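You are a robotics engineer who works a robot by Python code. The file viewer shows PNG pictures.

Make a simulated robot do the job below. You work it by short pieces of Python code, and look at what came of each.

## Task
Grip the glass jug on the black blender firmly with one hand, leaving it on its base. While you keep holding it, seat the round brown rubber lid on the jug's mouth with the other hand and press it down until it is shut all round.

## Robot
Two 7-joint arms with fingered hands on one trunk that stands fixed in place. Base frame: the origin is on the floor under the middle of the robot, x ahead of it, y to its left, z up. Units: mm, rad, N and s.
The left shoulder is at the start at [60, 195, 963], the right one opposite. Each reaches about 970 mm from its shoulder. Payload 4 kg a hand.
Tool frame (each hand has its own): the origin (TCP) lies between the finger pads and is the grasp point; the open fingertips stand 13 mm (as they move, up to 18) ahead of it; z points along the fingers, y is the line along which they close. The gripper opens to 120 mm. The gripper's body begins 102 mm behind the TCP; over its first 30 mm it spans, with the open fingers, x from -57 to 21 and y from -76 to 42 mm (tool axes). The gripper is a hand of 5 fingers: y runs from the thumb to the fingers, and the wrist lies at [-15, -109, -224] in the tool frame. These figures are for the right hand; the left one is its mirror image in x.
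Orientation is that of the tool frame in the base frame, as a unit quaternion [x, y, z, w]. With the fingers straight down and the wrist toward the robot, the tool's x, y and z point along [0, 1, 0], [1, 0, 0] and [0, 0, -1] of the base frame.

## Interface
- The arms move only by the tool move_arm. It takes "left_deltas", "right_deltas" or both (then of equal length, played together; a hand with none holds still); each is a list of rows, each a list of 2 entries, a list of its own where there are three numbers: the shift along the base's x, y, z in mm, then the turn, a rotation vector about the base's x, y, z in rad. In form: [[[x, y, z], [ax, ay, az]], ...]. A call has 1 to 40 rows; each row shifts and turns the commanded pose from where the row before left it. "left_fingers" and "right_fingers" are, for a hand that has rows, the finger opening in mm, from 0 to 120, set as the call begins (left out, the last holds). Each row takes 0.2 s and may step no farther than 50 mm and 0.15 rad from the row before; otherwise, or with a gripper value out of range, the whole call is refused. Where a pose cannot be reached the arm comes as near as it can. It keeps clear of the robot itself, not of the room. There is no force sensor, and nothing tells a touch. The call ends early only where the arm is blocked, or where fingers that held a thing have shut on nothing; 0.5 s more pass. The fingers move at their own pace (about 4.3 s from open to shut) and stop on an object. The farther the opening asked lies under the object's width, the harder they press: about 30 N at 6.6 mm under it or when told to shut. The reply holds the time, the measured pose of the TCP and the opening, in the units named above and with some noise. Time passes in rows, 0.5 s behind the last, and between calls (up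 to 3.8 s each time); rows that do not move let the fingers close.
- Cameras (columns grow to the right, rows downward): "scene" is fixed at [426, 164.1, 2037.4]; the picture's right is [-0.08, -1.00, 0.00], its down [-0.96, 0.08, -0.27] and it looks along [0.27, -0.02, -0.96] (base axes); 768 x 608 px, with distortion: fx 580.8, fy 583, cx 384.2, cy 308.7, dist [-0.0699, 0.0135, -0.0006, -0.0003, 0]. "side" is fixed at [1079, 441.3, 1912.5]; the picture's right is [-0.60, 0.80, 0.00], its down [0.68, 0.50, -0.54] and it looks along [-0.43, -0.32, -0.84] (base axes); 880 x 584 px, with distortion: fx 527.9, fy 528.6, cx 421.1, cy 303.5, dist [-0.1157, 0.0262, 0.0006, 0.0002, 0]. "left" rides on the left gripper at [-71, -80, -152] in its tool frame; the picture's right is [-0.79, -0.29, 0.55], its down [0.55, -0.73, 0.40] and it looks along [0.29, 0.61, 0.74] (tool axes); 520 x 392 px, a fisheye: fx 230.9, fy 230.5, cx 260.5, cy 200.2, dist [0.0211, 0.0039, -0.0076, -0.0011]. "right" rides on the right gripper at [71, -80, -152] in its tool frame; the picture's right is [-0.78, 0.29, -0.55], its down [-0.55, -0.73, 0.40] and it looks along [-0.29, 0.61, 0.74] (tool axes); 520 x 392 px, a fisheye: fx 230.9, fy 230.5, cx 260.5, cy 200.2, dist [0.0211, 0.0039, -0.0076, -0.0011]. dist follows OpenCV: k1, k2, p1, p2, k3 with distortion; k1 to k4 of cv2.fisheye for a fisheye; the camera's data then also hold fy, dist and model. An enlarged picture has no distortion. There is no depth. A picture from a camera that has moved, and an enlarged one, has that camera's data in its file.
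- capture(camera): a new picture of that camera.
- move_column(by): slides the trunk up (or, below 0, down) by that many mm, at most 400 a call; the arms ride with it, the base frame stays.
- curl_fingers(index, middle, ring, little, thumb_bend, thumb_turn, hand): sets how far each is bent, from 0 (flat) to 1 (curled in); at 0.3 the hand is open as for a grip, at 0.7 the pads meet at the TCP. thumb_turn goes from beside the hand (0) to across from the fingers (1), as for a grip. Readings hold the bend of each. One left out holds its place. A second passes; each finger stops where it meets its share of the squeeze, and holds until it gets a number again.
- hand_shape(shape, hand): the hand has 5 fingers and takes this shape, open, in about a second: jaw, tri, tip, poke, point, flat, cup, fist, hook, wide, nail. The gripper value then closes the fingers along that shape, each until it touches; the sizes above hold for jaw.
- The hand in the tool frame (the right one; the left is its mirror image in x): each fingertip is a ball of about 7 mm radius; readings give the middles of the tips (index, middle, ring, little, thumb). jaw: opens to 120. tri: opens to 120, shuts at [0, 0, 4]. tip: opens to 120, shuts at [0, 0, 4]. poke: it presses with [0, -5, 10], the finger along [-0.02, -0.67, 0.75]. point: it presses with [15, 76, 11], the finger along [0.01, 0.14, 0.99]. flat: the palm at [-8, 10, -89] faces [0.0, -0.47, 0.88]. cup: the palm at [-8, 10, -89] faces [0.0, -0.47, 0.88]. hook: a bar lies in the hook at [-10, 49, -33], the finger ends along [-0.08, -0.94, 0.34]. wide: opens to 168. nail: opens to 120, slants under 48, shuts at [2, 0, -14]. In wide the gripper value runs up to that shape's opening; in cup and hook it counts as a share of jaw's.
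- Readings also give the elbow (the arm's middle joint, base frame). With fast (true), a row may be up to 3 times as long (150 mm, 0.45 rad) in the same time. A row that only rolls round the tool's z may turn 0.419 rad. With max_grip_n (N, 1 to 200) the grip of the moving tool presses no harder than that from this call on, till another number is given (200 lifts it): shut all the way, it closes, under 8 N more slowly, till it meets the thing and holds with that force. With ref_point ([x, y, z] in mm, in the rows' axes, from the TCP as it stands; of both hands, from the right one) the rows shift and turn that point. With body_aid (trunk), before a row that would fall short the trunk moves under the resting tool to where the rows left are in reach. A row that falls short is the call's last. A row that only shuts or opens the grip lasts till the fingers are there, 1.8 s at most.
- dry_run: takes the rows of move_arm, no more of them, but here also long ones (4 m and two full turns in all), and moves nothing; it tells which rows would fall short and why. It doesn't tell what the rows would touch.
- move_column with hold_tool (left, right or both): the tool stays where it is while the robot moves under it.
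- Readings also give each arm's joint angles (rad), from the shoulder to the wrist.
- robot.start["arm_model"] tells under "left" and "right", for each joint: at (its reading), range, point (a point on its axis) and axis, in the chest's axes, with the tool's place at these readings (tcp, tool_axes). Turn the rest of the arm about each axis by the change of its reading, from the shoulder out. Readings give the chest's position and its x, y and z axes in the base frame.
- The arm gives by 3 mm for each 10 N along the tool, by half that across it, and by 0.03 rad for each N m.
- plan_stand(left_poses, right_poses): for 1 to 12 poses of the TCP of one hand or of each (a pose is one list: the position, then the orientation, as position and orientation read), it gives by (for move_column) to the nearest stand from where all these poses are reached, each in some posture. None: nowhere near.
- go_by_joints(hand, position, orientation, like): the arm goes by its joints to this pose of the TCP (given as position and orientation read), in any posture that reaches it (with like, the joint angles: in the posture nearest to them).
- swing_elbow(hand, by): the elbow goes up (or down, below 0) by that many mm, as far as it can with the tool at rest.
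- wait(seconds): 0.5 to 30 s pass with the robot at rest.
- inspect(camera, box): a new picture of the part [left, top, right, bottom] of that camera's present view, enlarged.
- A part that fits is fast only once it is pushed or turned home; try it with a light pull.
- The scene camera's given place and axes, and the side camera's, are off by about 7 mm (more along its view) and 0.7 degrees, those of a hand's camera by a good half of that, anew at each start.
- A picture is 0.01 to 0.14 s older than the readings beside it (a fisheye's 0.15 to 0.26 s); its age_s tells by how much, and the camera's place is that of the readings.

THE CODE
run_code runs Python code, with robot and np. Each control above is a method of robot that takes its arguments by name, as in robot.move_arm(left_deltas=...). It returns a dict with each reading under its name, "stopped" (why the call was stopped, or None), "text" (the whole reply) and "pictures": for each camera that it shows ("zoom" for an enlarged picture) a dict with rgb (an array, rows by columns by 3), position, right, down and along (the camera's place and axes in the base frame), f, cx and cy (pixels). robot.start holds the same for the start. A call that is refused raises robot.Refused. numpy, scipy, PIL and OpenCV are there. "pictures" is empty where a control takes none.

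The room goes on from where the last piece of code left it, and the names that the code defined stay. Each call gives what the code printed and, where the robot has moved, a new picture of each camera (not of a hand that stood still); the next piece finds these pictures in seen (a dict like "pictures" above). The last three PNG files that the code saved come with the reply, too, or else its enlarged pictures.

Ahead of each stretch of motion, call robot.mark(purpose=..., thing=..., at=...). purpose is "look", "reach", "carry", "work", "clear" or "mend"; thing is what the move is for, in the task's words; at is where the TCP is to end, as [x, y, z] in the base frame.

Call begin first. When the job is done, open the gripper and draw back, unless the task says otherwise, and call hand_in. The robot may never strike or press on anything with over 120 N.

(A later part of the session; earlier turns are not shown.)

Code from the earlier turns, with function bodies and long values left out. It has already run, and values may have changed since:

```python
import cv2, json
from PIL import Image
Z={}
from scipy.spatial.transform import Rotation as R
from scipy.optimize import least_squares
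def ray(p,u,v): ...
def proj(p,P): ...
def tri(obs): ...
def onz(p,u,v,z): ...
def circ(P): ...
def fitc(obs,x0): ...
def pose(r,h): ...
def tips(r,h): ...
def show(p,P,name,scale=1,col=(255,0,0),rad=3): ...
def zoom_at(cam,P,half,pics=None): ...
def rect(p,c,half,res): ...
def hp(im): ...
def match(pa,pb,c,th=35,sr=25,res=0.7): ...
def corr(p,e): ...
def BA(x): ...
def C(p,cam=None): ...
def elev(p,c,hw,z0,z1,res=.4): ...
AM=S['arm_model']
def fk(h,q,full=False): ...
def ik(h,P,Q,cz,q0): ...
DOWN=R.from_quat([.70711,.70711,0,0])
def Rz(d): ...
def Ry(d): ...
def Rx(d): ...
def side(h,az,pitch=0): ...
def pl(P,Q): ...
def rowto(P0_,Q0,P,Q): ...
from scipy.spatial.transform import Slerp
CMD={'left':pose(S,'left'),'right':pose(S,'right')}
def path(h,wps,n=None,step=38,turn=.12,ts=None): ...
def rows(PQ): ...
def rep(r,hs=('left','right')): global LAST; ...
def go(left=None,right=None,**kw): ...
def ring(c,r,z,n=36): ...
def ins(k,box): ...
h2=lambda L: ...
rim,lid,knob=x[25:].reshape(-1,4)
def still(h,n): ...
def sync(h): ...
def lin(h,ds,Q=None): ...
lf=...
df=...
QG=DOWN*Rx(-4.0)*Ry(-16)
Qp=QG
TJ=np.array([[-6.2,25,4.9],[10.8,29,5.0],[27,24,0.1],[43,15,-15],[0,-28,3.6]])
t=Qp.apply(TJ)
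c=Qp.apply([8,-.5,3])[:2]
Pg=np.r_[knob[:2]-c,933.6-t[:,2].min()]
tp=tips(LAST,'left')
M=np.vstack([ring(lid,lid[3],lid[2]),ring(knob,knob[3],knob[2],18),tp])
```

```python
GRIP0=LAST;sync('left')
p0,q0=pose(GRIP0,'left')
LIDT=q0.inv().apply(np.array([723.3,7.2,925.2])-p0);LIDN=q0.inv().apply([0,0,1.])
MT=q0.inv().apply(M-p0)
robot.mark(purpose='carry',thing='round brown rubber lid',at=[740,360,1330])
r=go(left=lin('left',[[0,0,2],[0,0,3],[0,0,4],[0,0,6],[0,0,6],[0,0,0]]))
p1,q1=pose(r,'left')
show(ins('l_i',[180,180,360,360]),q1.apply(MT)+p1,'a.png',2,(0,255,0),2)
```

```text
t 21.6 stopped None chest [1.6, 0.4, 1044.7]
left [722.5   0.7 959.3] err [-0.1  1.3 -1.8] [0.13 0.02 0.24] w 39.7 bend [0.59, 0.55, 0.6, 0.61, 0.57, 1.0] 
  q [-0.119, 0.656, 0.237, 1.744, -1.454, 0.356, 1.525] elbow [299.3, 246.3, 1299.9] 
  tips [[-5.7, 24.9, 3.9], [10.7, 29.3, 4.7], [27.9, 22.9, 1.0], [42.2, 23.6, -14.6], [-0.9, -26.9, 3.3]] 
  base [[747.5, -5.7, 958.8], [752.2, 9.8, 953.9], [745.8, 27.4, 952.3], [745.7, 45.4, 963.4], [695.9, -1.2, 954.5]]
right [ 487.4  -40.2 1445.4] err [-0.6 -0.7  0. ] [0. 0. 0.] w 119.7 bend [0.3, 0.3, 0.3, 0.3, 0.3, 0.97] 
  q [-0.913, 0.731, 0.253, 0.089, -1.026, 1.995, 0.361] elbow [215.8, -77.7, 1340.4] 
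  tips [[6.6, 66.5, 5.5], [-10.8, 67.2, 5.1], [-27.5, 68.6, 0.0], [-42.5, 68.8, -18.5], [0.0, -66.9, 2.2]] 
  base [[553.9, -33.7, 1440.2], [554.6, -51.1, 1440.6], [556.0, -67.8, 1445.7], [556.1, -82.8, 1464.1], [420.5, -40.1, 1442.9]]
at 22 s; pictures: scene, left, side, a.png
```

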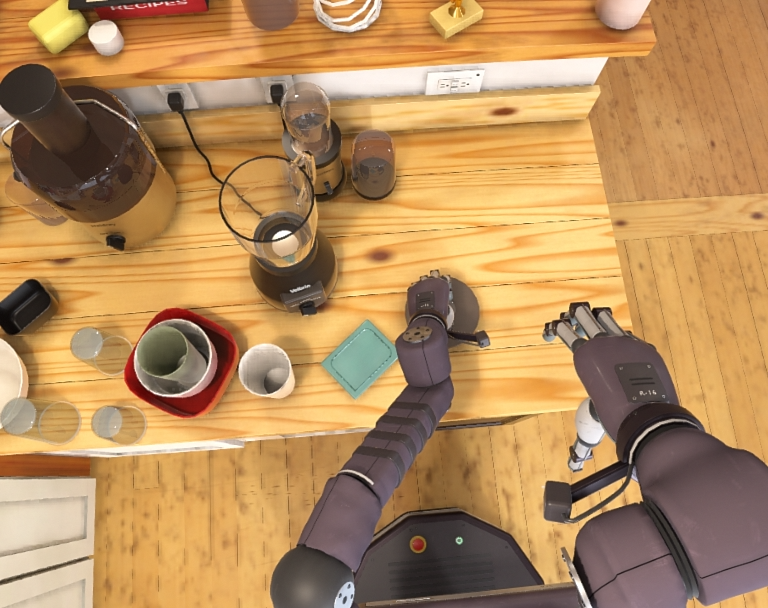

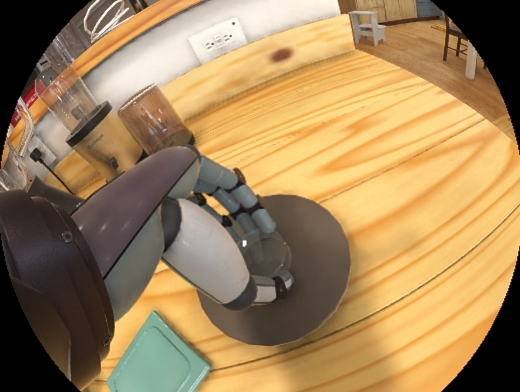

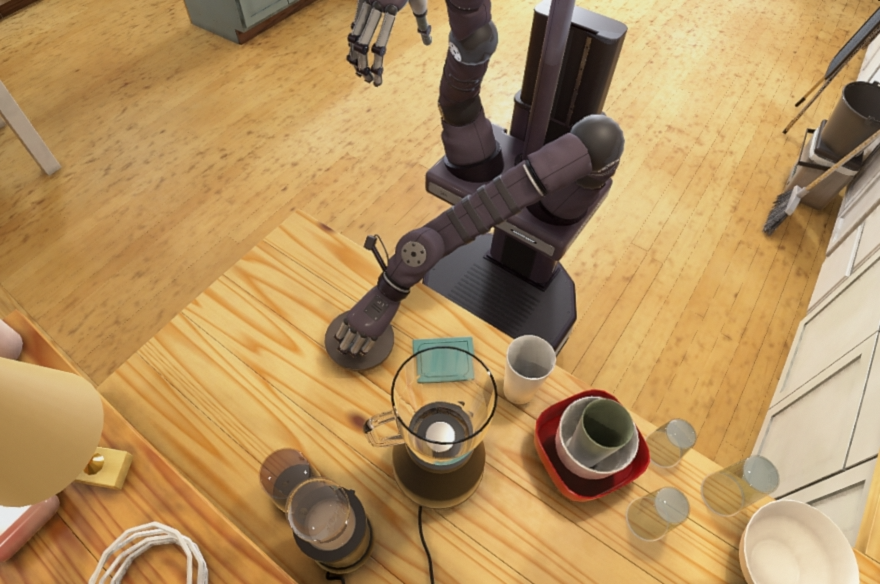

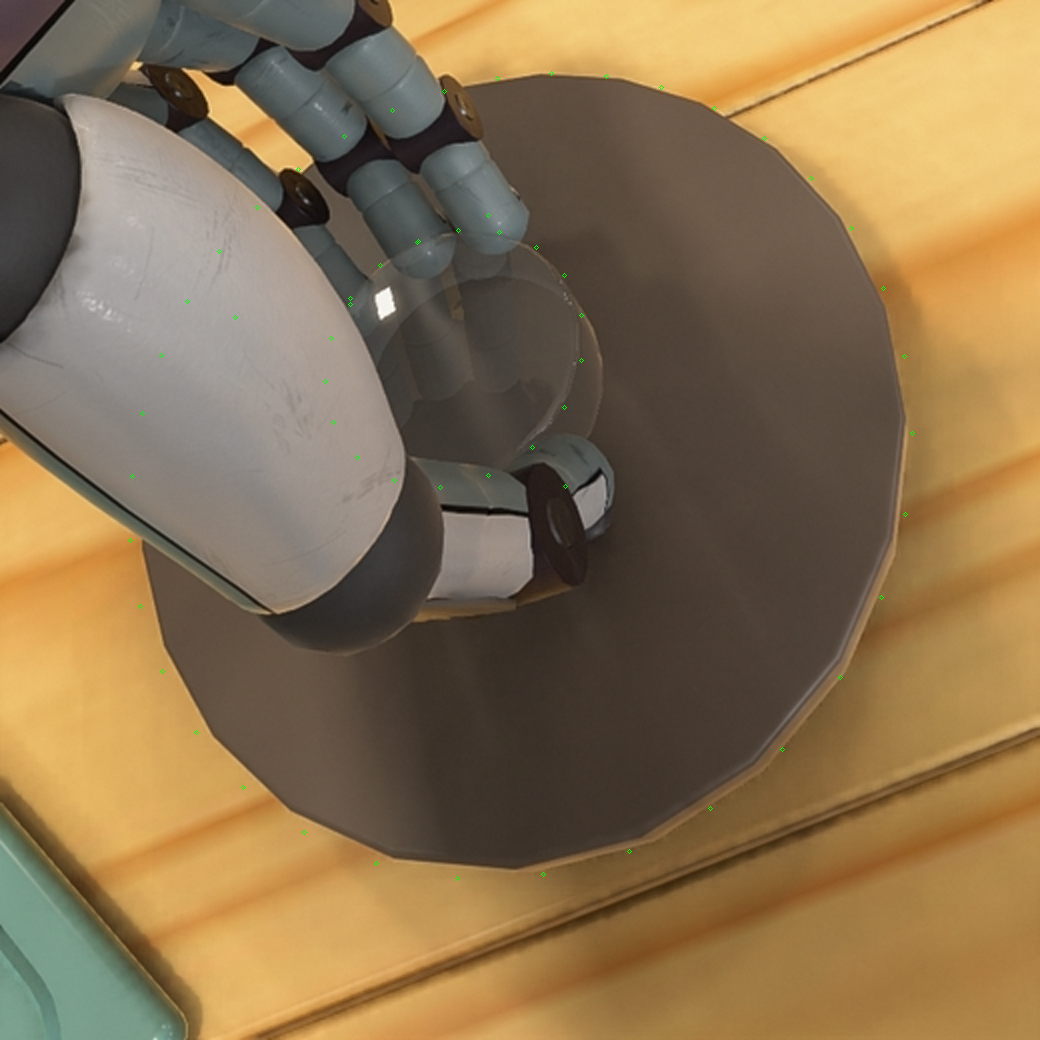

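```python
QJ=side('right',32,4);JC=np.array([rim[0],rim[1],1148.])
PJ=JC-QJ.apply([0,6,0]);Ppre=PJ-QJ.apply([0,-25,190])
print(PJ,Ppre,'wrist',PJ+QJ.apply([-15,-109,-224]),'cam',PJ+QJ.apply([71,-80,-152]))
qR=np.array(LAST['right_joint angles']);ch=np.array([1.6,.4,1168])
rng=np.random.default_rng(0);sols=[]
for s in [qR,np.array([-0.54,1.2,0.63,1.5,0.57,-0.96,0.14]),np.array([-0.5,.6,-.3,1.6,-1,.8,1.5]),np.array([-0.5,.6,0.3,1.6,-2,.8,2.5]),np.array([-0.5,.6,1.,1.6,0,-.5,.5]),np.array([-0.9,.6,1.,1.6,-1,.5,.5])]:
    q,e=ik('right',Ppre,QJ,1168,s)
    qq=q
    for u in np.linspace(0,1,10): qq,e2=ik('right',Ppre+(PJ-Ppre)*u,QJ,1168,qq)
    print(round(e,1),q.round(2),'elbow',(fk('right',q,True)[2][3]+ch).round(),'->',round(e2,1),qq.round(2));sols.append(q)
sync('right')
print(robot.dry_run(right_deltas=[rowto(*CMD['right'],Ppre-[0,0,123],QJ)])['text'][:400])
```

```text
[ 830.3343  299.3594 1148.    ] [ 682.8456  177.7188 1161.2537] wrist [ 582.1857  272.8294 1148.662 ] cam [ 663.5516  289.4763 1229.43  ]
2.0 [-1.63  2.03 -1.47  1.71  0.29 -0.01  2.93] elbow [  79.  157. 1127.] -> 12.8 [-0.77  2.03 -2.54  0.31  0.88  0.72  2.97]
0.0 [-0.36  1.    0.57  1.64  0.71 -1.44  0.45] elbow [ 348. -130. 1365.] -> 0.0 [-0.58  1.58  0.67  0.42  0.65 -0.98 -0.01]
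2.0 [-1.63  2.03 -1.47  1.71  0.29 -0.01  2.93] elbow [  79.  157. 1127.] -> 12.8 [-0.77  2.03 -2.54  0.31  0.88  0.72  2.97]
84.1 [ 0.13  1.48  1.24  1.77 -2.83  1.69  2.97] elbow [ 414. -211. 1183.] -> 41.4 [-0.66  1.85  1.13  0.06 -2.83  0.86  2.97]
0.0 [-0.3   1.03  0.65  1.64  0.66 -1.47  0.41] elbow [ 356. -140. 1356.] -> 0.0 [-0.56  1.58  0.74  0.43  0.59 -1.   -0.02]
0.0 [-0.35  1.01  0.59  1.64  0.7  -1.44  0.44] elbow [ 349. -132. 1364.] -> 0.0 [-0.58  1.58  0.69  0.42  0.64 -0.98 -0.01]
right hand would fall short: row 1 (row 1: the arm would meet the other arm; short by 160.0 mm and 0.559 rad; another posture of the arm reaches the last pose; with body_aid the robot looks for a place from which the rows are in reach)
right fingertips at the last pose, as now bent (base frame): [[722.0, 123.0, 1045.0], [721.0, 123.0, 1028.0], [716.0, 118.0, 1012.0], [700.0, 108.0, 998.0], [648.0,
at 22 s; pictures: scene, side
```

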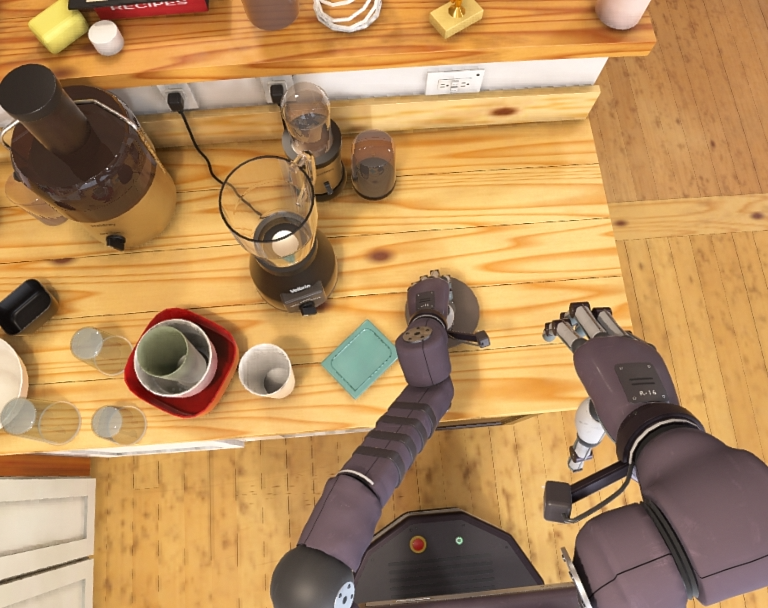

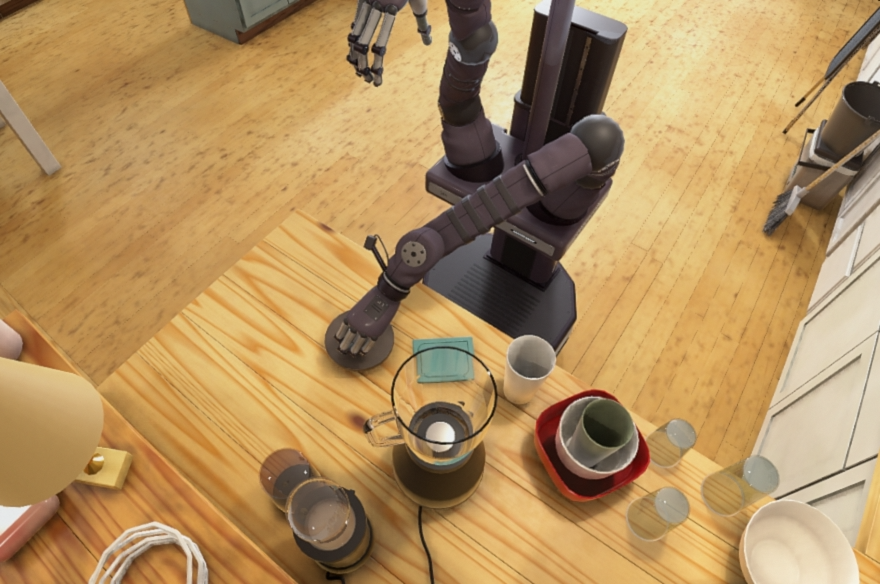

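```python
for az in (30,32,34,36,38):
    Q=side('right',az,4);P=JC-Q.apply([0,6,3]);out=[]
    for s in ([-0.58,1.5,0.67,0.6,0.65,-0.98,0],[-0.9,1.5,-0.4,0.7,1.5,-0.98,0],[-0.5,1.6,1.6,0.6,-.3,-0.98,0],[-0.5,1.8,2.4,0.7,-1.2,-0.98,0]):
        q,e=ik('right',P,Q,1168,np.array(s));d=np.array([.745,.667,0])
        q2,e2=ik('right',P+d*50,Q,1168,q);out.append((round(e,1),q.round(2).tolist(),round(e2,1)))
    print(az,*out,sep='\n   ')
qt,e=ik('right',Ppre,QJ,1168,np.array([-0.6,1.0,0.1,1.64,1.1,-1.3,0.6]));print(qt.round(2),e)
for u in np.linspace(0,1,9):
    p,Mx,pts=fk('right',qR+(qt-qR)*u,True);print((p+ch).round(),Mx[:,2].round(2),'wrist',(pts[5]+ch).round(),'elbow',(pts[3]+ch).round(),'cam',(p+ch+Mx@[71,-80,-152]).round())
```

```text
30
   (np.float64(0.0), [-0.6, 1.6, 0.7, 0.37, 0.64, -1.01, -0.03], np.float64(29.6))
   (np.float64(0.0), [-0.76, 1.61, -0.29, 0.28, 1.61, -0.86, 0.01], np.float64(38.1))
   (np.float64(0.0), [-0.41, 1.75, 1.58, 0.59, -0.16, -1.14, -0.23], np.float64(29.6))
   (np.float64(0.0), [-0.42, 2.03, 2.37, 0.76, -0.81, -1.07, -0.54], np.float64(29.6))
32
   (np.float64(0.0), [-0.57, 1.56, 0.67, 0.47, 0.64, -1.0, 0.01], np.float64(25.1))
   (np.float64(0.0), [-0.78, 1.56, -0.31, 0.38, 1.58, -0.81, 0.08], np.float64(33.6))
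   (np.float64(0.0), [-0.36, 1.74, 1.55, 0.66, -0.13, -1.13, -0.24], np.float64(25.1))
   (np.float64(0.0), [-0.37, 2.03, 2.3, 0.81, -0.73, -1.06, -0.56], np.float64(25.1))
34
   (np.float64(0.0), [-0.54, 1.52, 0.66, 0.54, 0.64, -0.99, 0.04], np.float64(20.7))
   (np.float64(0.0), [-0.79, 1.53, -0.33, 0.46, 1.55, -0.77, 0.14], np.float64(29.2))
   (np.float64(0.0), [-0.32, 1.73, 1.54, 0.72, -0.11, -1.12, -0.25], np.float64(20.7))
   (np.float64(0.0), [-0.33, 2.03, 2.26, 0.86, -0.67, -1.04, -0.58], np.float64(20.7))
36
   (np.float64(0.0), [-0.51, 1.5, 0.65, 0.6, 0.63, -0.97, 0.06], np.float64(16.6))
   (np.float64(0.0), [-0.79, 1.5, -0.34, 0.52, 1.52, -0.72, 0.19], np.float64(25.1))
   (np.float64(0.0), [-0.29, 1.72, 1.52, 0.77, -0.09, -1.1, -0.26], np.float64(16.6))
   (np.float64(0.0), [-0.29, 2.03, 2.22, 0.89, -0.62, -1.02, -0.6], np.float64(16.6))
38
   (np.float64(0.0), [-0.49, 1.47, 0.64, 0.65, 0.62, -0.94, 0.08], np.float64(12.8))
   (np.float64(0.0), [-0.8, 1.47, -0.36, 0.57, 1.48, -0.68, 0.24], np.float64(21.2))
   (np.float64(0.0), [-0.25, 1.72, 1.51, 0.81, -0.07, -1.07, -0.26], np.float64(12.8))
   (np.float64(0.0), [-0.26, 2.03, 2.2, 0.93, -0.57, -1.0, -0.62], np.float64(12.8))
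[-0.68  0.94  0.13  1.61  0.93 -1.24  0.64] 7.632299676783887e-05
[ 485.  -41. 1572.] [ 0.01  0.   -1.  ] wrist [ 375.  -57. 1794.] elbow [ 213.  -76. 1465.] cam [ 404.   29. 1723.]
[ 559.   86. 1554.] [ 0.15  0.13 -0.98] wrist [ 425.   13. 1752.] elbow [ 224.  -74. 1459.] cam [ 440.  113. 1694.]
[ 590.  217. 1522.] [ 0.16  0.37 -0.92] wrist [ 469.   76. 1689.] elbow [ 234.  -72. 1452.] cam [ 462.  186. 1654.]
[ 595.  323. 1486.] [ 0.06  0.63 -0.78] wrist [ 501.  127. 1609.] elbow [ 244.  -71. 1444.] cam [ 479.  240. 1606.]
[ 600.  390. 1452.] [-0.01  0.83 -0.55] wrist [ 520.  163. 1517.] elbow [ 255.  -70. 1437.] cam [ 497.  271. 1551.]
[ 624.  410. 1409.] [ 0.03  0.96 -0.29] wrist [ 522.  183. 1420.] elbow [ 265.  -69. 1429.] cam [ 518.  278. 1486.]
[ 664.  379. 1344.] [ 0.25  0.97 -0.08] wrist [ 508.  186. 1324.] elbow [ 275.  -69. 1421.] cam [ 537.  260. 1408.]
[ 694.  299. 1255.] [ 0.56  0.83 -0.01] wrist [ 479.  174. 1236.] elbow [ 285.  -70. 1412.] cam [ 539.  221. 1323.]
[ 684.  177. 1161.] [ 0.85  0.53 -0.07] wrist [ 436.  150. 1162.] elbow [ 295.  -71. 1403.] cam [ 517.  167. 1243.]
at 22 s; pictures: none, as the robot has not moved
```

```python
r=robot.move_column(by=123)
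for h in CMD: CMD[h]=(pose(r,h)[0],CMD[h][1])
rep(r);print(r['trunk travel left (down, up)'])
p1,q1=pose(r,'left')
show(ins('l_j',[180,180,360,360]),q1.apply(MT)+p1,'a.png',2,(0,255,0),2)
QJ=side('right',33,4);PJ=JC-QJ.apply([0,6,0]);Ppre=PJ-QJ.apply([0,0,115])
QT=Rz(39)*QG;WAIT=np.array([725,330,1325.])
def plan(n,wr,tr_):
    pl_=path('left',[([700,95,1215],Rz(12)*QG),([690,225,1305],Rz(28)*QG),(WAIT,QT)],n=n,ts=[0,.35,.68,1])
    pr_=path('right',wr,n=n,ts=tr_);return pl_,pr_
Q0=CMD['right'][1];Qm=side('right',0,15)
wr=[([620,-110,1440],Slerp([0,1],R.concatenate([Q0,Qm]))(.5)),([690,-20,1230],Qm),([690,150,1170],side('right',25,6)),(Ppre,QJ)]
pl_,pr_=plan(36,wr,[0,.33,.64,.86,1])
print(robot.dry_run(left_deltas=rows(pl_),right_deltas=rows(pr_))['text'][:600])
```

```text
t 23.8 stopped None chest [3.2, 0.8, 1168.9]
left [ 721.9    0.  1079.2] err [0. 0. 0.] [0.14 0.   0.08] w 38.7 bend [0.59, 0.56, 0.6, 0.61, 0.57, 1.0] 
  q [-0.103, 0.66, 0.257, 1.744, -1.464, 0.365, 1.527] elbow [302.7, 249.7, 1420.0] 
  tips [[-5.9, 24.2, 5.6], [11.2, 29.2, 3.8], [27.9, 22.9, 1.0], [42.2, 23.6, -14.6], [-2.1, -27.2, 4.0]] 
  base [[746.3, -7.2, 1077.1], [751.5, 9.8, 1074.5], [745.3, 26.6, 1072.2], [745.2, 44.6, 1083.4], [695.0, -3.1, 1074.0]]
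right [ 487.3  -39.3 1568.9] err [0. 0. 0.] [0. 0. 0.] w 119.7 bend [0.3, 0.3, 0.3, 0.3, 0.3, 0.97] 
  q [-0.916, 0.737, 0.234, 0.08, -1.012, 1.997, 0.356] elbow [215.2, -74.6, 1467.0] 
  tips [[6.6, 66.5, 5.5], [-10.8, 67.2, 5.1], [-27.5, 68.6, 0.0], [-42.5, 68.8, -18.5], [0.0, -66.9, 2.2]] 
  base [[553.8, -32.8, 1563.7], [554.5, -50.2, 1564.1], [555.9, -66.9, 1569.2], [556.0, -81.9, 1587.6], [420.4, -39.2, 1566.4]]
[-590.0, 0.0]
right hand would fall short: row 21, 22, 23, 24, 25, 26, 27, 28, 29, 30, 31, 32, 33, 34, 35, 36 (row 21: the arm would meet the other arm; short by 10.0 mm and 0.035 rad; another posture of the arm reaches the last pose; with body_aid the robot looks for a place from which the rows are in reach)
left fingertips at the last pose, as now bent (base frame): [[749.0, 340.0, 1325.0], [743.0, 356.0, 1322.0], [727.0, 366.0, 1321.0], [716.0, 379.0, 1331.0], [707.0, 311.0, 1323.0]]
right fingertips at the last pose, as now bent (base frame): [[774.0, 182.0, 1163.0], [773.0, 182.0, 1146.0], [768.0, 177.
at 24 s; pictures: scene, right, left, side, a.png
```

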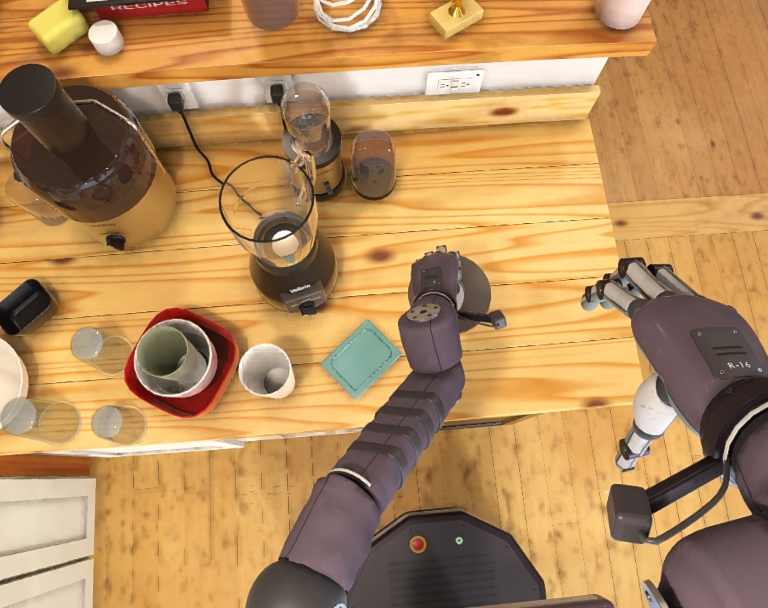

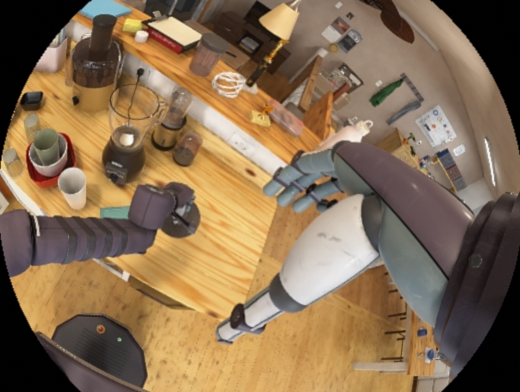

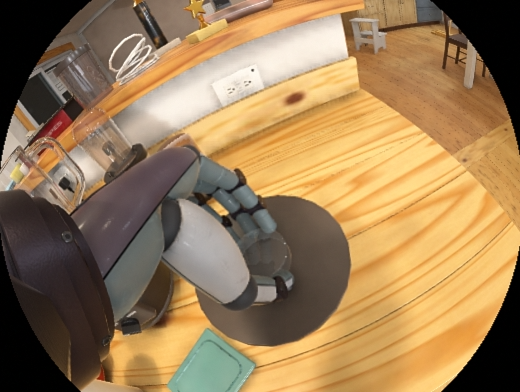

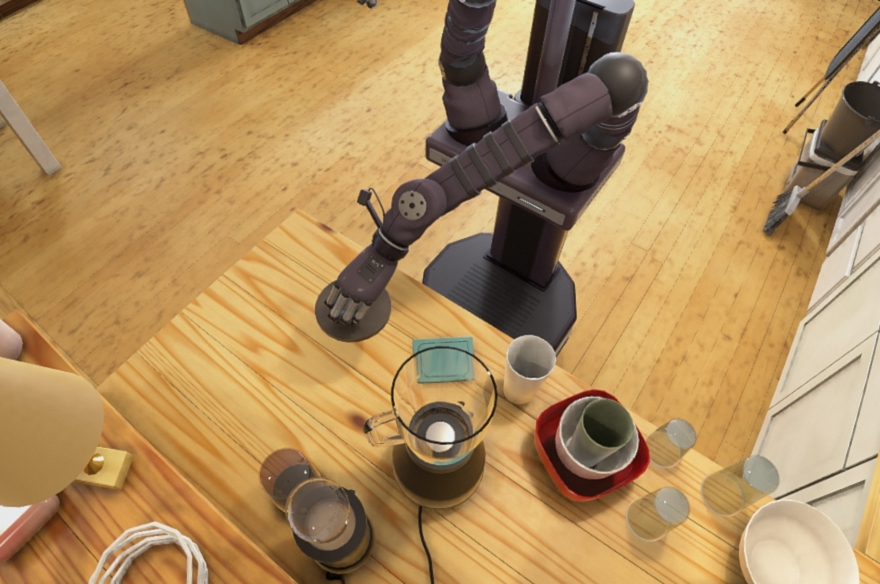

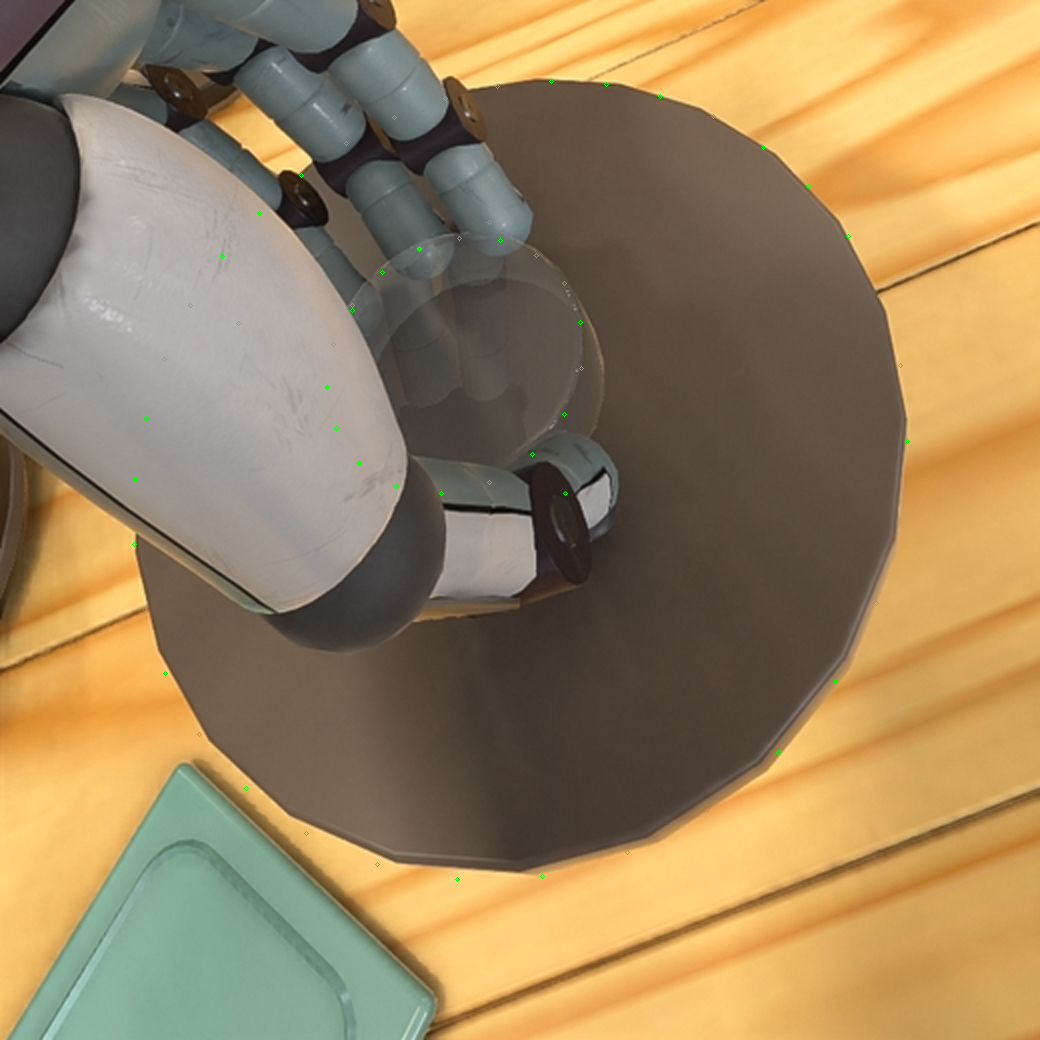

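```python
WAIT=np.array([715,365,1330.])
robot.mark(purpose='carry',thing='round brown rubber lid',at=WAIT.tolist())
pl_=path('left',[([700,100,1215],Rz(12)*QG),([688,235,1308],Rz(28)*QG),(WAIT,QT)],n=20,ts=[0,.35,.7,1])
d=robot.dry_run(left_deltas=rows(pl_))['text'];print(d[:200])
if 'every row' in d:
    r=go(left=pl_)
    sync('right')
    pr_=path('right',wr+[(PJ,QJ)],n=38,ts=[0,.3,.58,.78,.9,1])
    print(robot.dry_run(right_deltas=rows(pr_))['text'][:500])
```

```text
every row is in reach
left fingertips at the last pose, as now bent (base frame): [[739.0, 375.0, 1330.0], [732.0, 391.0, 1327.0], [717.0, 401.0, 1326.0], [706.0, 414.0, 1336.0], [697.0, 346.0, 1327.0
t 29.0 stopped None chest [2.7, 0.3, 1168.6]
left [ 714.6  366.3 1332.3] err [-0.4  1.3  2.3] [ 0.03 -0.09  0.05] w 38.7 bend [0.59, 0.56, 0.6, 0.61, 0.57, 1.0] 
  q [0.187, 0.337, 0.342, 1.267, -0.876, 0.946, 1.033] elbow [206.1, 319.4, 1466.6] 
  tips [[-5.9, 24.2, 5.6], [11.2, 29.2, 3.8], [27.0, 23.2, 0.3], [42.2, 23.6, -14.6], [-0.7, -26.3, 2.5]] 
  base [[738.1, 376.1, 1330.3], [731.5, 392.5, 1327.7], [716.7, 401.3, 1326.2], [704.7, 415.7, 1336.4], [695.2, 348.8, 1328.2]]
right [ 487.4  -39.2 1568.7] err [ 0.1  0.1 -0.2] [-0.08  0.08 -0.  ] w 119.7 bend [0.3, 0.3, 0.3, 0.3, 0.3, 0.97] 
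  q [-0.916, 0.737, 0.234, 0.079, -1.011, 1.997, 0.356] elbow [215.2, -74.6, 1467.0] 
  tips [[6.6, 66.5, 5.5], [-10.8, 67.2, 5.1], [-27.5, 68.6, 0.0], [-42.5, 68.8, -18.5], [0.0, -66.9, 2.2]] 
  base [[553.9, -32.7, 1563.4], [554.6, -50.1, 1563.8], [556.0, -66.8, 1568.9], [556.1, -81.8, 1587.4], [420.5, -39.1, 1566.3]]
right hand would fall short: row 21, 22, 23, 24, 25, 26, 27, 28, 29, 30, 31, 32 (row 21: the arm would meet the other arm; short by 22.0 mm and 0.087 rad; another posture of the arm reaches the last pose; with body_aid the robot looks for a place from which the rows are in reach)
right fingertips at the last pose, as now bent (base frame): [[870.0, 244.0, 1155.0], [869.0, 244.0, 1138.0], [864.0, 240.0, 1121.0], [849.0, 228.0, 1108.0], [794.0, 355.0, 1149.0]]
at 29 s; pictures: scene, left, side
```

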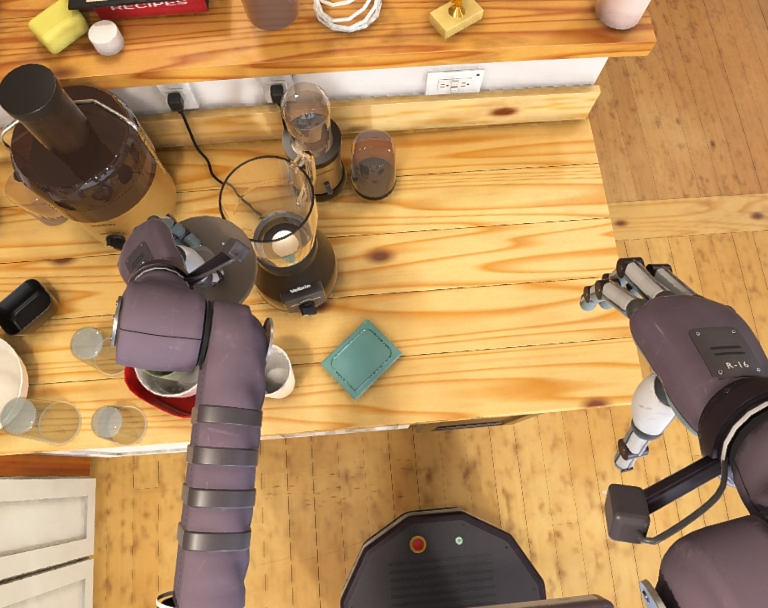

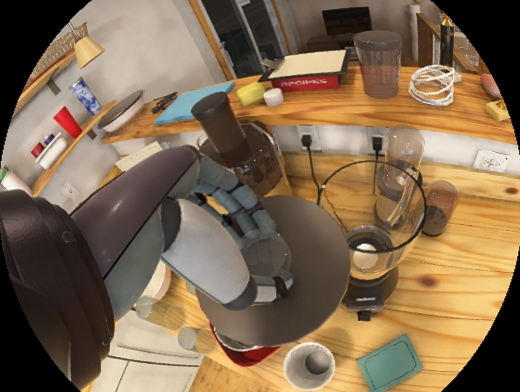

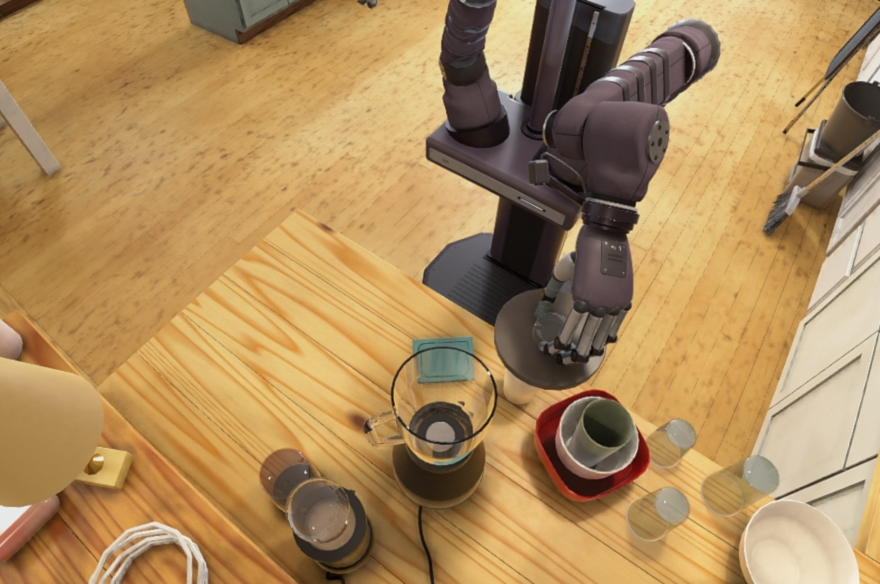

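```python
ch=np.array(LAST['chest position']);qR=np.array(LAST['right_joint angles']);qL=np.array(LAST['left_joint angles'])
def body(h,q):
    p,Mx,pts=fk(h,q,True);p=p+ch;pts=pts+ch;sg=1 if h=='right' else -1
    a=(pts[4]-pts[3]);m=AM[h];Rr=R.identity()
    for i in range(5): Rr=Rr*R.from_rotvec(np.array(m['axis'][i])*(q[i]-m['at'][i]))
    ax=Rr.apply(m['axis'][4]);fe=pts[4]+ax*((pts[5]-pts[4])@ax)
    segs=[(pts[1],pts[3],55),(pts[3],fe,45),(fe,pts[5],48),(pts[5],p+Mx@[-10*sg,0,-100],42),(p+Mx@[-15*sg,30,-100],p+Mx@[-15*sg,70,0],35),(p+Mx@[0,-25,-100],p+Mx@[0,-70,0],15),(p+Mx@[71*sg,-80,-152],)*2+(22,)]
    return np.vstack([np.c_[np.linspace(a,b,8),np.full(8,r_)] for a,b,r_ in segs]),fe,pts
BL=np.vstack([body('left',qL)[0],np.c_[ring([711,372],74,1312),np.full(36,8)]])
def clear(A,B): return (np.linalg.norm(A[:,None,:3]-B[None,:,:3],axis=2)-A[:,None,3]-B[None,:,3]).min()
for s in ([-0.58,1.5,0.67,0.6,0.65,-0.98,0],[-0.5,1.6,1.6,0.6,-.3,-0.98,0],[-0.9,1.5,-0.4,0.7,1.5,-0.98,0]):
    q,e=ik('right',PJ,QJ,ch[2],np.array(s));B,fe,pts=body('right',q);print(q.round(2),'forearm end',fe.round(),'wrist',pts[5].round(),'elbow',pts[3].round())
res=[]
for P,az in [([700,150,1180],30),([690,80,1190],25),([690,80,1190],40),([700,0,1210],10),([680,0,1210],30),([660,0,1250],40),([680,-80,1250],15),([650,-80,1300],30)]:
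  for j3 in (0.3,0.8,1.3):
    Q=side('right',az,8);q,e=ik('right',np.array(P,float),Q,ch[2],np.array([-0.3,1.0,j3,1.6,1.2-j3,-1.2,0.4]))
    us=np.linspace(0,1,15);tr_=np.array([fk('right',qR+(q-qR)*u)[0]+ch for u in us]);d=tr_[-1]-tr_[0];d/=np.linalg.norm(d)
    dev=np.linalg.norm(np.cross(tr_-tr_[0],d),axis=1).max();cl=min(clear(body('right',qR+(q-qR)*u)[0],BL) for u in us)
    print(P,az,q.round(2),round(e),'dev',round(dev),'maxy',round(tr_[:,1].max()),'clear',round(cl),'len',round(np.linalg.norm(np.diff(tr_,axis=0),axis=1).sum()+np.linalg.norm(PJ-P)))
```

```text
[-0.56  1.56  0.68  0.46  0.64 -0.98  0.01] forearm end [ 589.  270. 1213.] wrist [ 585.  267. 1149.] elbow [ 347.    9. 1217.]
[-0.36  1.74  1.56  0.65 -0.13 -1.11 -0.25] forearm end [ 588.  254. 1212.] wrist [ 585.  267. 1149.] elbow [ 373.  -26. 1167.]
[-0.77  1.56 -0.31  0.37  1.58 -0.79  0.08] forearm end [ 589.  274. 1213.] wrist [ 585.  267. 1149.] elbow [ 323.   39. 1219.]
[700, 150, 1180] 30 [-0.45  0.89  0.39  1.61  0.89 -1.29  0.42] 0 dev 318 maxy 369 clear -40 len 1048
[700, 150, 1180] 30 [-0.21  0.98  0.74  1.63  0.71 -1.44  0.27] 0 dev 304 maxy 357 clear -33 len 1028
[700, 150, 1180] 30 [-0.    1.16  1.07  1.67  0.49 -1.58  0.07] 0 dev 290 maxy 360 clear -22 len 1020
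[690, 80, 1190] 25 [-0.4   0.77  0.38  1.75  0.92 -1.33  0.47] 0 dev 333 maxy 340 clear -25 len 1110
[690, 80, 1190] 25 [-0.13  0.86  0.74  1.77  0.77 -1.48  0.32] 0 dev 322 maxy 326 clear -6 len 1091
[690, 80, 1190] 25 [ 0.1   1.04  1.08  1.8   0.56 -1.64  0.12] 0 dev 313 maxy 326 clear -16 len 1085
[690, 80, 1190] 40 [-0.28  0.67  0.39  1.89  0.69 -1.08  0.55] 0 dev 280 maxy 297 clear -11 len 1024
[690, 80, 1190] 40 [-0.02  0.74  0.71  1.9   0.63 -1.17  0.39] 0 dev 270 maxy 285 clear 12 len 1007
[690, 80, 1190] 40 [ 0.22  0.9   1.03  1.91  0.53 -1.28  0.18] 0 dev 261 maxy 283 clear 20 len 1002
[700, 0, 1210] 10 [-0.38  0.73  0.34  1.7   1.05 -1.46  0.42] 0 dev 359 maxy 313 clear -30 len 1218
[700, 0, 1210] 10 [-0.1   0.82  0.73  1.72  0.87 -1.64  0.3 ] 0 dev 351 maxy 300 clear -4 len 1199
[700, 0, 1210] 10 [ 0.14  1.01  1.1   1.76  0.61 -1.82  0.1 ] 0 dev 352 maxy 302 clear 16 len 1196
[680, 0, 1210] 30 [-0.26  0.54  0.35  1.97  0.81 -1.15  0.55] 0 dev 306 maxy 270 clear -6 len 1114
[680, 0, 1210] 30 [ 0.03  0.61  0.7   1.98  0.75 -1.26  0.41] 0 dev 297 maxy 256 clear 17 len 1096
[680, 0, 1210] 30 [ 0.31  0.78  1.07  2.    0.63 -1.39  0.21] 0 dev 294 maxy 252 clear 41 len 1092
[660, 0, 1250] 40 [-0.21  0.37  0.37  2.06  0.73 -0.92  0.56] 0 dev 264 maxy 231 clear 7 len 1033
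[660, 0, 1250] 40 [ 0.07  0.42  0.68  2.06  0.72 -0.98  0.45] 0 dev 256 maxy 219 clear 24 len 1016
[660, 0, 1250] 40 [ 0.38  0.55  1.07  2.06  0.69 -1.08  0.27] 0 dev 252 maxy 211 clear 44 len 1008
[680, -80, 1250] 15 [-0.26  0.45  0.32  1.93  1.01 -1.25  0.44] 0 dev 321 maxy 248 clear 1 len 1221
[680, -80, 1250] 15 [ 0.05  0.51  0.7   1.94  0.93 -1.37  0.34] 0 dev 314 maxy 233 clear 25 len 1203
[680, -80, 1250] 15 [ 0.38  0.71  1.15  1.96  0.76 -1.57  0.16] 0 dev 322 maxy 229 clear 45 len 1205
[650, -80, 1300] 30 [-0.22  0.19  0.29  2.06  0.93 -0.89  0.42] 0 dev 262 maxy 192 clear 45 len 1101
[650, -80, 1300] 30 [ 0.06  0.21  0.6   2.07  0.92 -0.93  0.37] 0 dev 253 maxy 177 clear 60 len 1081
[650, -80, 1300] 30 [ 0.4   0.28  0.99  2.07  0.9  -1.    0.29] 0 dev 245 maxy 162 clear 77 len 1064
at 29 s; pictures: none, as the robot has not moved
```

```python
Pfar=PJ-QJ.apply([0,-12,150])
qe,_=ik('right',Pfar,QJ,ch[2],np.array([-0.3,1.1,0.7,1.5,0.65,-1.4,0.3]))
us=np.linspace(0,1,17)
def qpath(x,us): return qR+np.outer(us,x[:7]-qR)+sum(np.outer(np.sin(k*np.pi*us),x[7*k:7*k+7]) for k in (1,2,3))
def jac(q):
    p,Mx,pts=fk('right',q,True);m=AM['right'];Rr=R.identity();J=[]
    for i in range(7):
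        a=Rr.apply(m['axis'][i]);J.append(np.r_[np.cross(a,p-pts[i])/1000,a*.3]);Rr=Rr*R.from_rotvec(np.array(m['axis'][i])*(q[i]-m['at'][i]))
    return np.array(J).T,p,Mx
def cost(x):
    qs=qpath(x,us);JJ=[jac(q) for q in qs];P=np.array([j[1] for j in JJ])+ch;Q=R.from_matrix([j[2] for j in JJ]);dq=np.gradient(qs,axis=0)
    nul=np.concatenate([d-np.linalg.pinv(j[0])@j[0]@d for j,d in zip(JJ,dq)])
    dl=P[-1]-P[-2];dl/=np.linalg.norm(dl)
    return np.r_[(P[-1]-Pfar)/3,100*(Q[-1]*QJ.inv()).as_rotvec(),np.diff(qs,axis=0).ravel()*3,np.diff(P,axis=0).ravel()/28,(Q[1:]*Q[:-1].inv()).as_rotvec().ravel()*5,nul*12,(dl-side('right',42,14).apply([0,0,1]))*2]
so=least_squares(cost,np.r_[qe,np.zeros(21)],max_nfev=14)
qs=qpath(so.x,us)
for q in qs:
    p,Mx=fk('right',q);print(q.round(2),(p+ch).round(),Mx[:,2].round(2),round(clear(body('right',q)[0],BL)))
```

```text
[-0.92  0.74  0.23  0.08 -1.01  2.    0.36] [ 486.  -41. 1571.] [ 0.01  0.   -1.  ] 256
[-0.86  0.74  0.28  0.17 -0.94  1.95  0.43] [ 510.  -17. 1548.] [-0.05  0.03 -1.  ] 237
[-0.79  0.73  0.32  0.27 -0.85  1.89  0.49] [ 532.    2. 1525.] [-0.1   0.07 -0.99] 216
[-0.71  0.7   0.35  0.39 -0.75  1.8   0.54] [ 554.   16. 1503.] [-0.13  0.13 -0.98] 203
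[-0.62  0.64  0.36  0.55 -0.63  1.66  0.58] [ 575.   27. 1483.] [-0.15  0.2  -0.97] 198
[-0.52  0.57  0.36  0.74 -0.49  1.47  0.6 ] [ 593.   37. 1461.] [-0.16  0.31 -0.94] 195
[-0.42  0.49  0.36  0.95 -0.33  1.23  0.6 ] [ 608.   50. 1435.] [-0.16  0.44 -0.88] 189
[-0.34  0.42  0.34  1.17 -0.18  0.95  0.6 ] [ 620.   68. 1404.] [-0.13  0.59 -0.8 ] 184
[-0.28  0.37  0.33  1.39 -0.03  0.63  0.6 ] [ 631.   88. 1368.] [-0.08  0.73 -0.67] 174
[-0.26  0.36  0.32  1.59  0.11  0.3   0.6 ] [ 641.  106. 1330.] [ 0.02  0.84 -0.54] 157
[-0.26  0.39  0.31  1.75  0.24 -0.02  0.6 ] [ 649.  120. 1292.] [ 0.14  0.9  -0.41] 153
[-0.29  0.45  0.31  1.84  0.35 -0.33  0.59] [ 656.  133. 1256.] [ 0.28  0.91 -0.31] 159
[-0.33  0.54  0.31  1.88  0.45 -0.59  0.59] [ 663.  146. 1227.] [ 0.41  0.88 -0.24] 153
[-0.39  0.66  0.32  1.85  0.55 -0.81  0.58] [ 673.  161. 1206.] [ 0.54  0.82 -0.18] 142
[-0.45  0.78  0.31  1.75  0.65 -0.99  0.56] [ 686.  178. 1190.] [ 0.65  0.75 -0.13] 133
[-0.51  0.91  0.31  1.62  0.74 -1.14  0.54] [ 701.  194. 1176.] [ 0.75  0.66 -0.09] 129
[-0.57  1.03  0.3   1.46  0.84 -1.26  0.51] [ 711.  208. 1159.] [ 0.84  0.54 -0.07] 135
at 29 s; pictures: none, as the robot has not moved
```

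```python
uu=np.linspace(0,1,200);qq=qpath(so.x,uu);F=[fk('right',q) for q in qq];PP=np.array([f[0] for f in F])+ch;QQ=R.from_matrix([f[1] for f in F])
sl=np.r_[0,np.cumsum(np.maximum(np.linalg.norm(np.diff(PP,axis=0),axis=1)/38,(QQ[1:]*QQ[:-1].inv()).magnitude()/.12))];sl/=sl[-1]
n=28;u=np.linspace(0,1,n+1);u=.35*u+.65*(3*u*u-2*u**3);ui=np.interp(u,sl,uu)
F=[fk('right',q) for q in qpath(so.x,ui)];PP=np.array([f[0] for f in F])+ch;QQ=R.from_matrix([f[1] for f in F])
PP=PP+np.outer(1-u,CMD['right'][0]-PP[0])+np.outer(u,Pfar-PP[-1])
QQ=R.from_rotvec(np.outer(1-u,(CMD['right'][1]*QQ[0].inv()).as_rotvec())+np.outer(u,(QJ*QQ[-1].inv()).as_rotvec()))*QQ
rw=rows((PP,QQ));print(max(np.linalg.norm(a) for a,b in rw),max(np.linalg.norm(b) for a,b in rw))
d=robot.dry_run(right_deltas=rw+[rowto(Pfar,QJ,PJ,QJ)])['text'];print(d[:400])
if 'every row' in d:
    robot.mark(purpose='reach',thing='glass jug',at=PJ.round().tolist())
    robot.hand_shape(shape='wide',hand='right')
    r=go(right=(PP,QQ),right_fingers=168)
```

```text
28.044769226430542 0.11496900114124316
every row is in reach
right fingertips at the last pose, as now bent (base frame): [[870.0, 244.0, 1155.0], [869.0, 244.0, 1138.0], [865.0, 240.0, 1121.0], [849.0, 228.0, 1108.0], [795.0, 355.0, 1149.0]]
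t 36.7 stopped None chest [3.1, 0.8, 1168.3]
left [ 715.   366.  1332.6] err [0.  1.  2.6] [ 0.03 -0.09  0.05] w 38.8 bend [0.59, 0.56, 0.6, 0.61, 0.58, 1.0] 
  q [0.183, 0.337, 0.344, 1.265, -0.876, 0.949, 1.035] elbow [206.1, 319.4, 1466.6] 
  tips [[-5.9, 24.2, 5.6], [11.2, 29.2, 3.8], [27.0, 23.2, 0.3], [42.2, 23.6, -14.6], [-0.7, -26.3, 2.5]] 
  base [[738.5, 375.8, 1330.6], [731.9, 392.2, 1328.0], [717.1, 401.0, 1326.5], [705.1, 415.4, 1336.7], [695.6, 348.5, 1328.5]]
right [ 710.4  205.5 1159. ] err [-0.9 -2.2  0.5] [-0.17  0.   -0.12] w 168.1 bend [0.17, 0.19, 0.16, 0.04, 0.0, 0.96] 
  q [-0.688, 1.011, 0.127, 1.457, 0.934, -1.187, 0.578] elbow [304.3, -54.6, 1384.2] 
  tips [[5.9, 91.0, -12.3], [-10.9, 91.0, -12.5], [-28.9, 92.0, -17.4], [-45.8, 91.7, -36.1], [-0.6, -91.3, -15.8]] 
  base [[749.8, 122.7, 1166.0], [748.7, 121.9, 1149.2], [744.1, 117.6, 1131.6], [727.2, 107.1, 1116.1], [647.6, 273.6, 1159.3]]
at 37 s; pictures: scene, right, side
```

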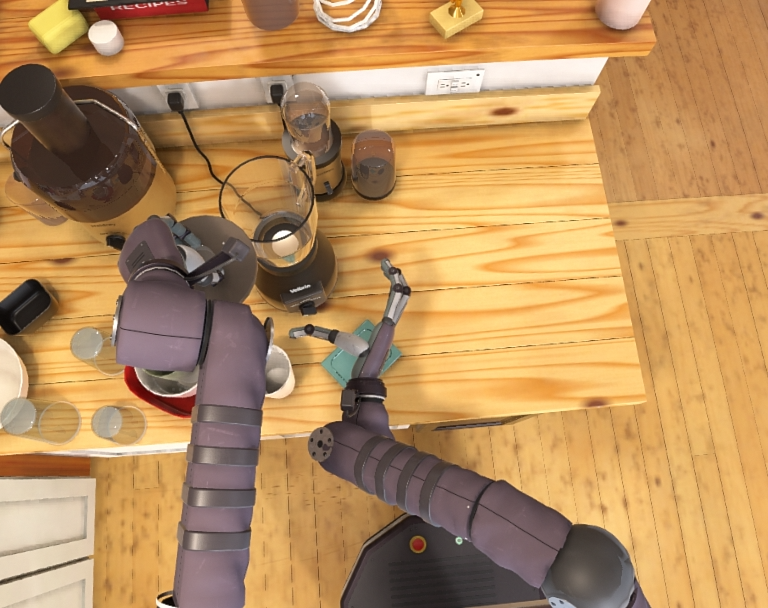

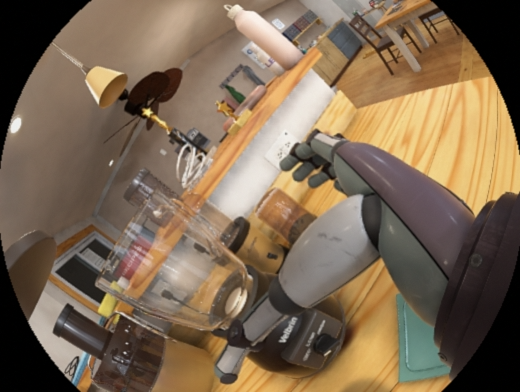

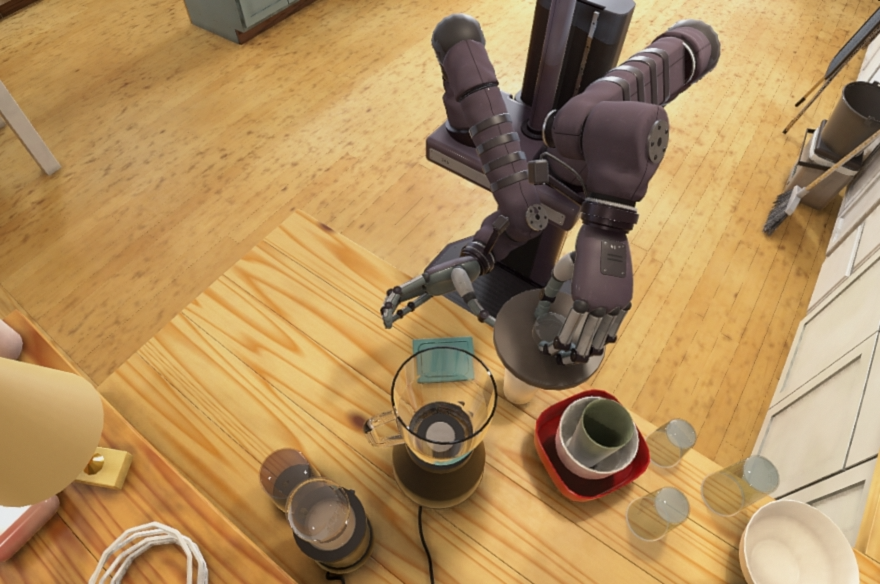

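```python
def toolview(p,pq,xp,yr=(-120,120),zr=(90,-150),res=.3,circles=()):
    ys=np.arange(*yr,res);zs=np.arange(zr[0],zr[1],-res);Y,Zz=np.meshgrid(ys,zs)
    uv=proj(p,pq[1].apply(np.c_[np.full(Y.size,xp),Y.ravel(),Zz.ravel()])+pq[0]).reshape(*Y.shape,2).astype(np.float32)
    im=cv2.remap(np.ascontiguousarray(p['rgb']),uv[...,0],uv[...,1],cv2.INTER_CUBIC)
    px=lambda y,z:(int((y-yr[0])/res),int((zr[0]-z)/res))
    for y in range(-100,101,20):
        for z in range(-140,81,20): cv2.circle(im,px(y,z),3 if y==z==0 else 1,(0,0,255),-1)
    for y,z,r_,col in circles: cv2.circle(im,px(y,z),int(r_/res),col,1)
    return im
p=ins('s_k',[270,235,440,400])
Image.fromarray(toolview(p,pose(LAST,'right'),3,circles=[(6,0,66.5,(255,0,0)),(8,-15,66.5,(0,160,0))])).save('a.png')
p=ins('l_k',[300,140,450,300]);show(p,ring(rim,rim[3],rim[2]),'b.png',2,(0,255,0),2)
p=ins('r_k',[85,175,265,340]);Image.fromarray(elev(p,rim,135,1060,1300,.3)).save('c.png')
```

```text
at 37 s; pictures: a.png, b.png, c.png
```

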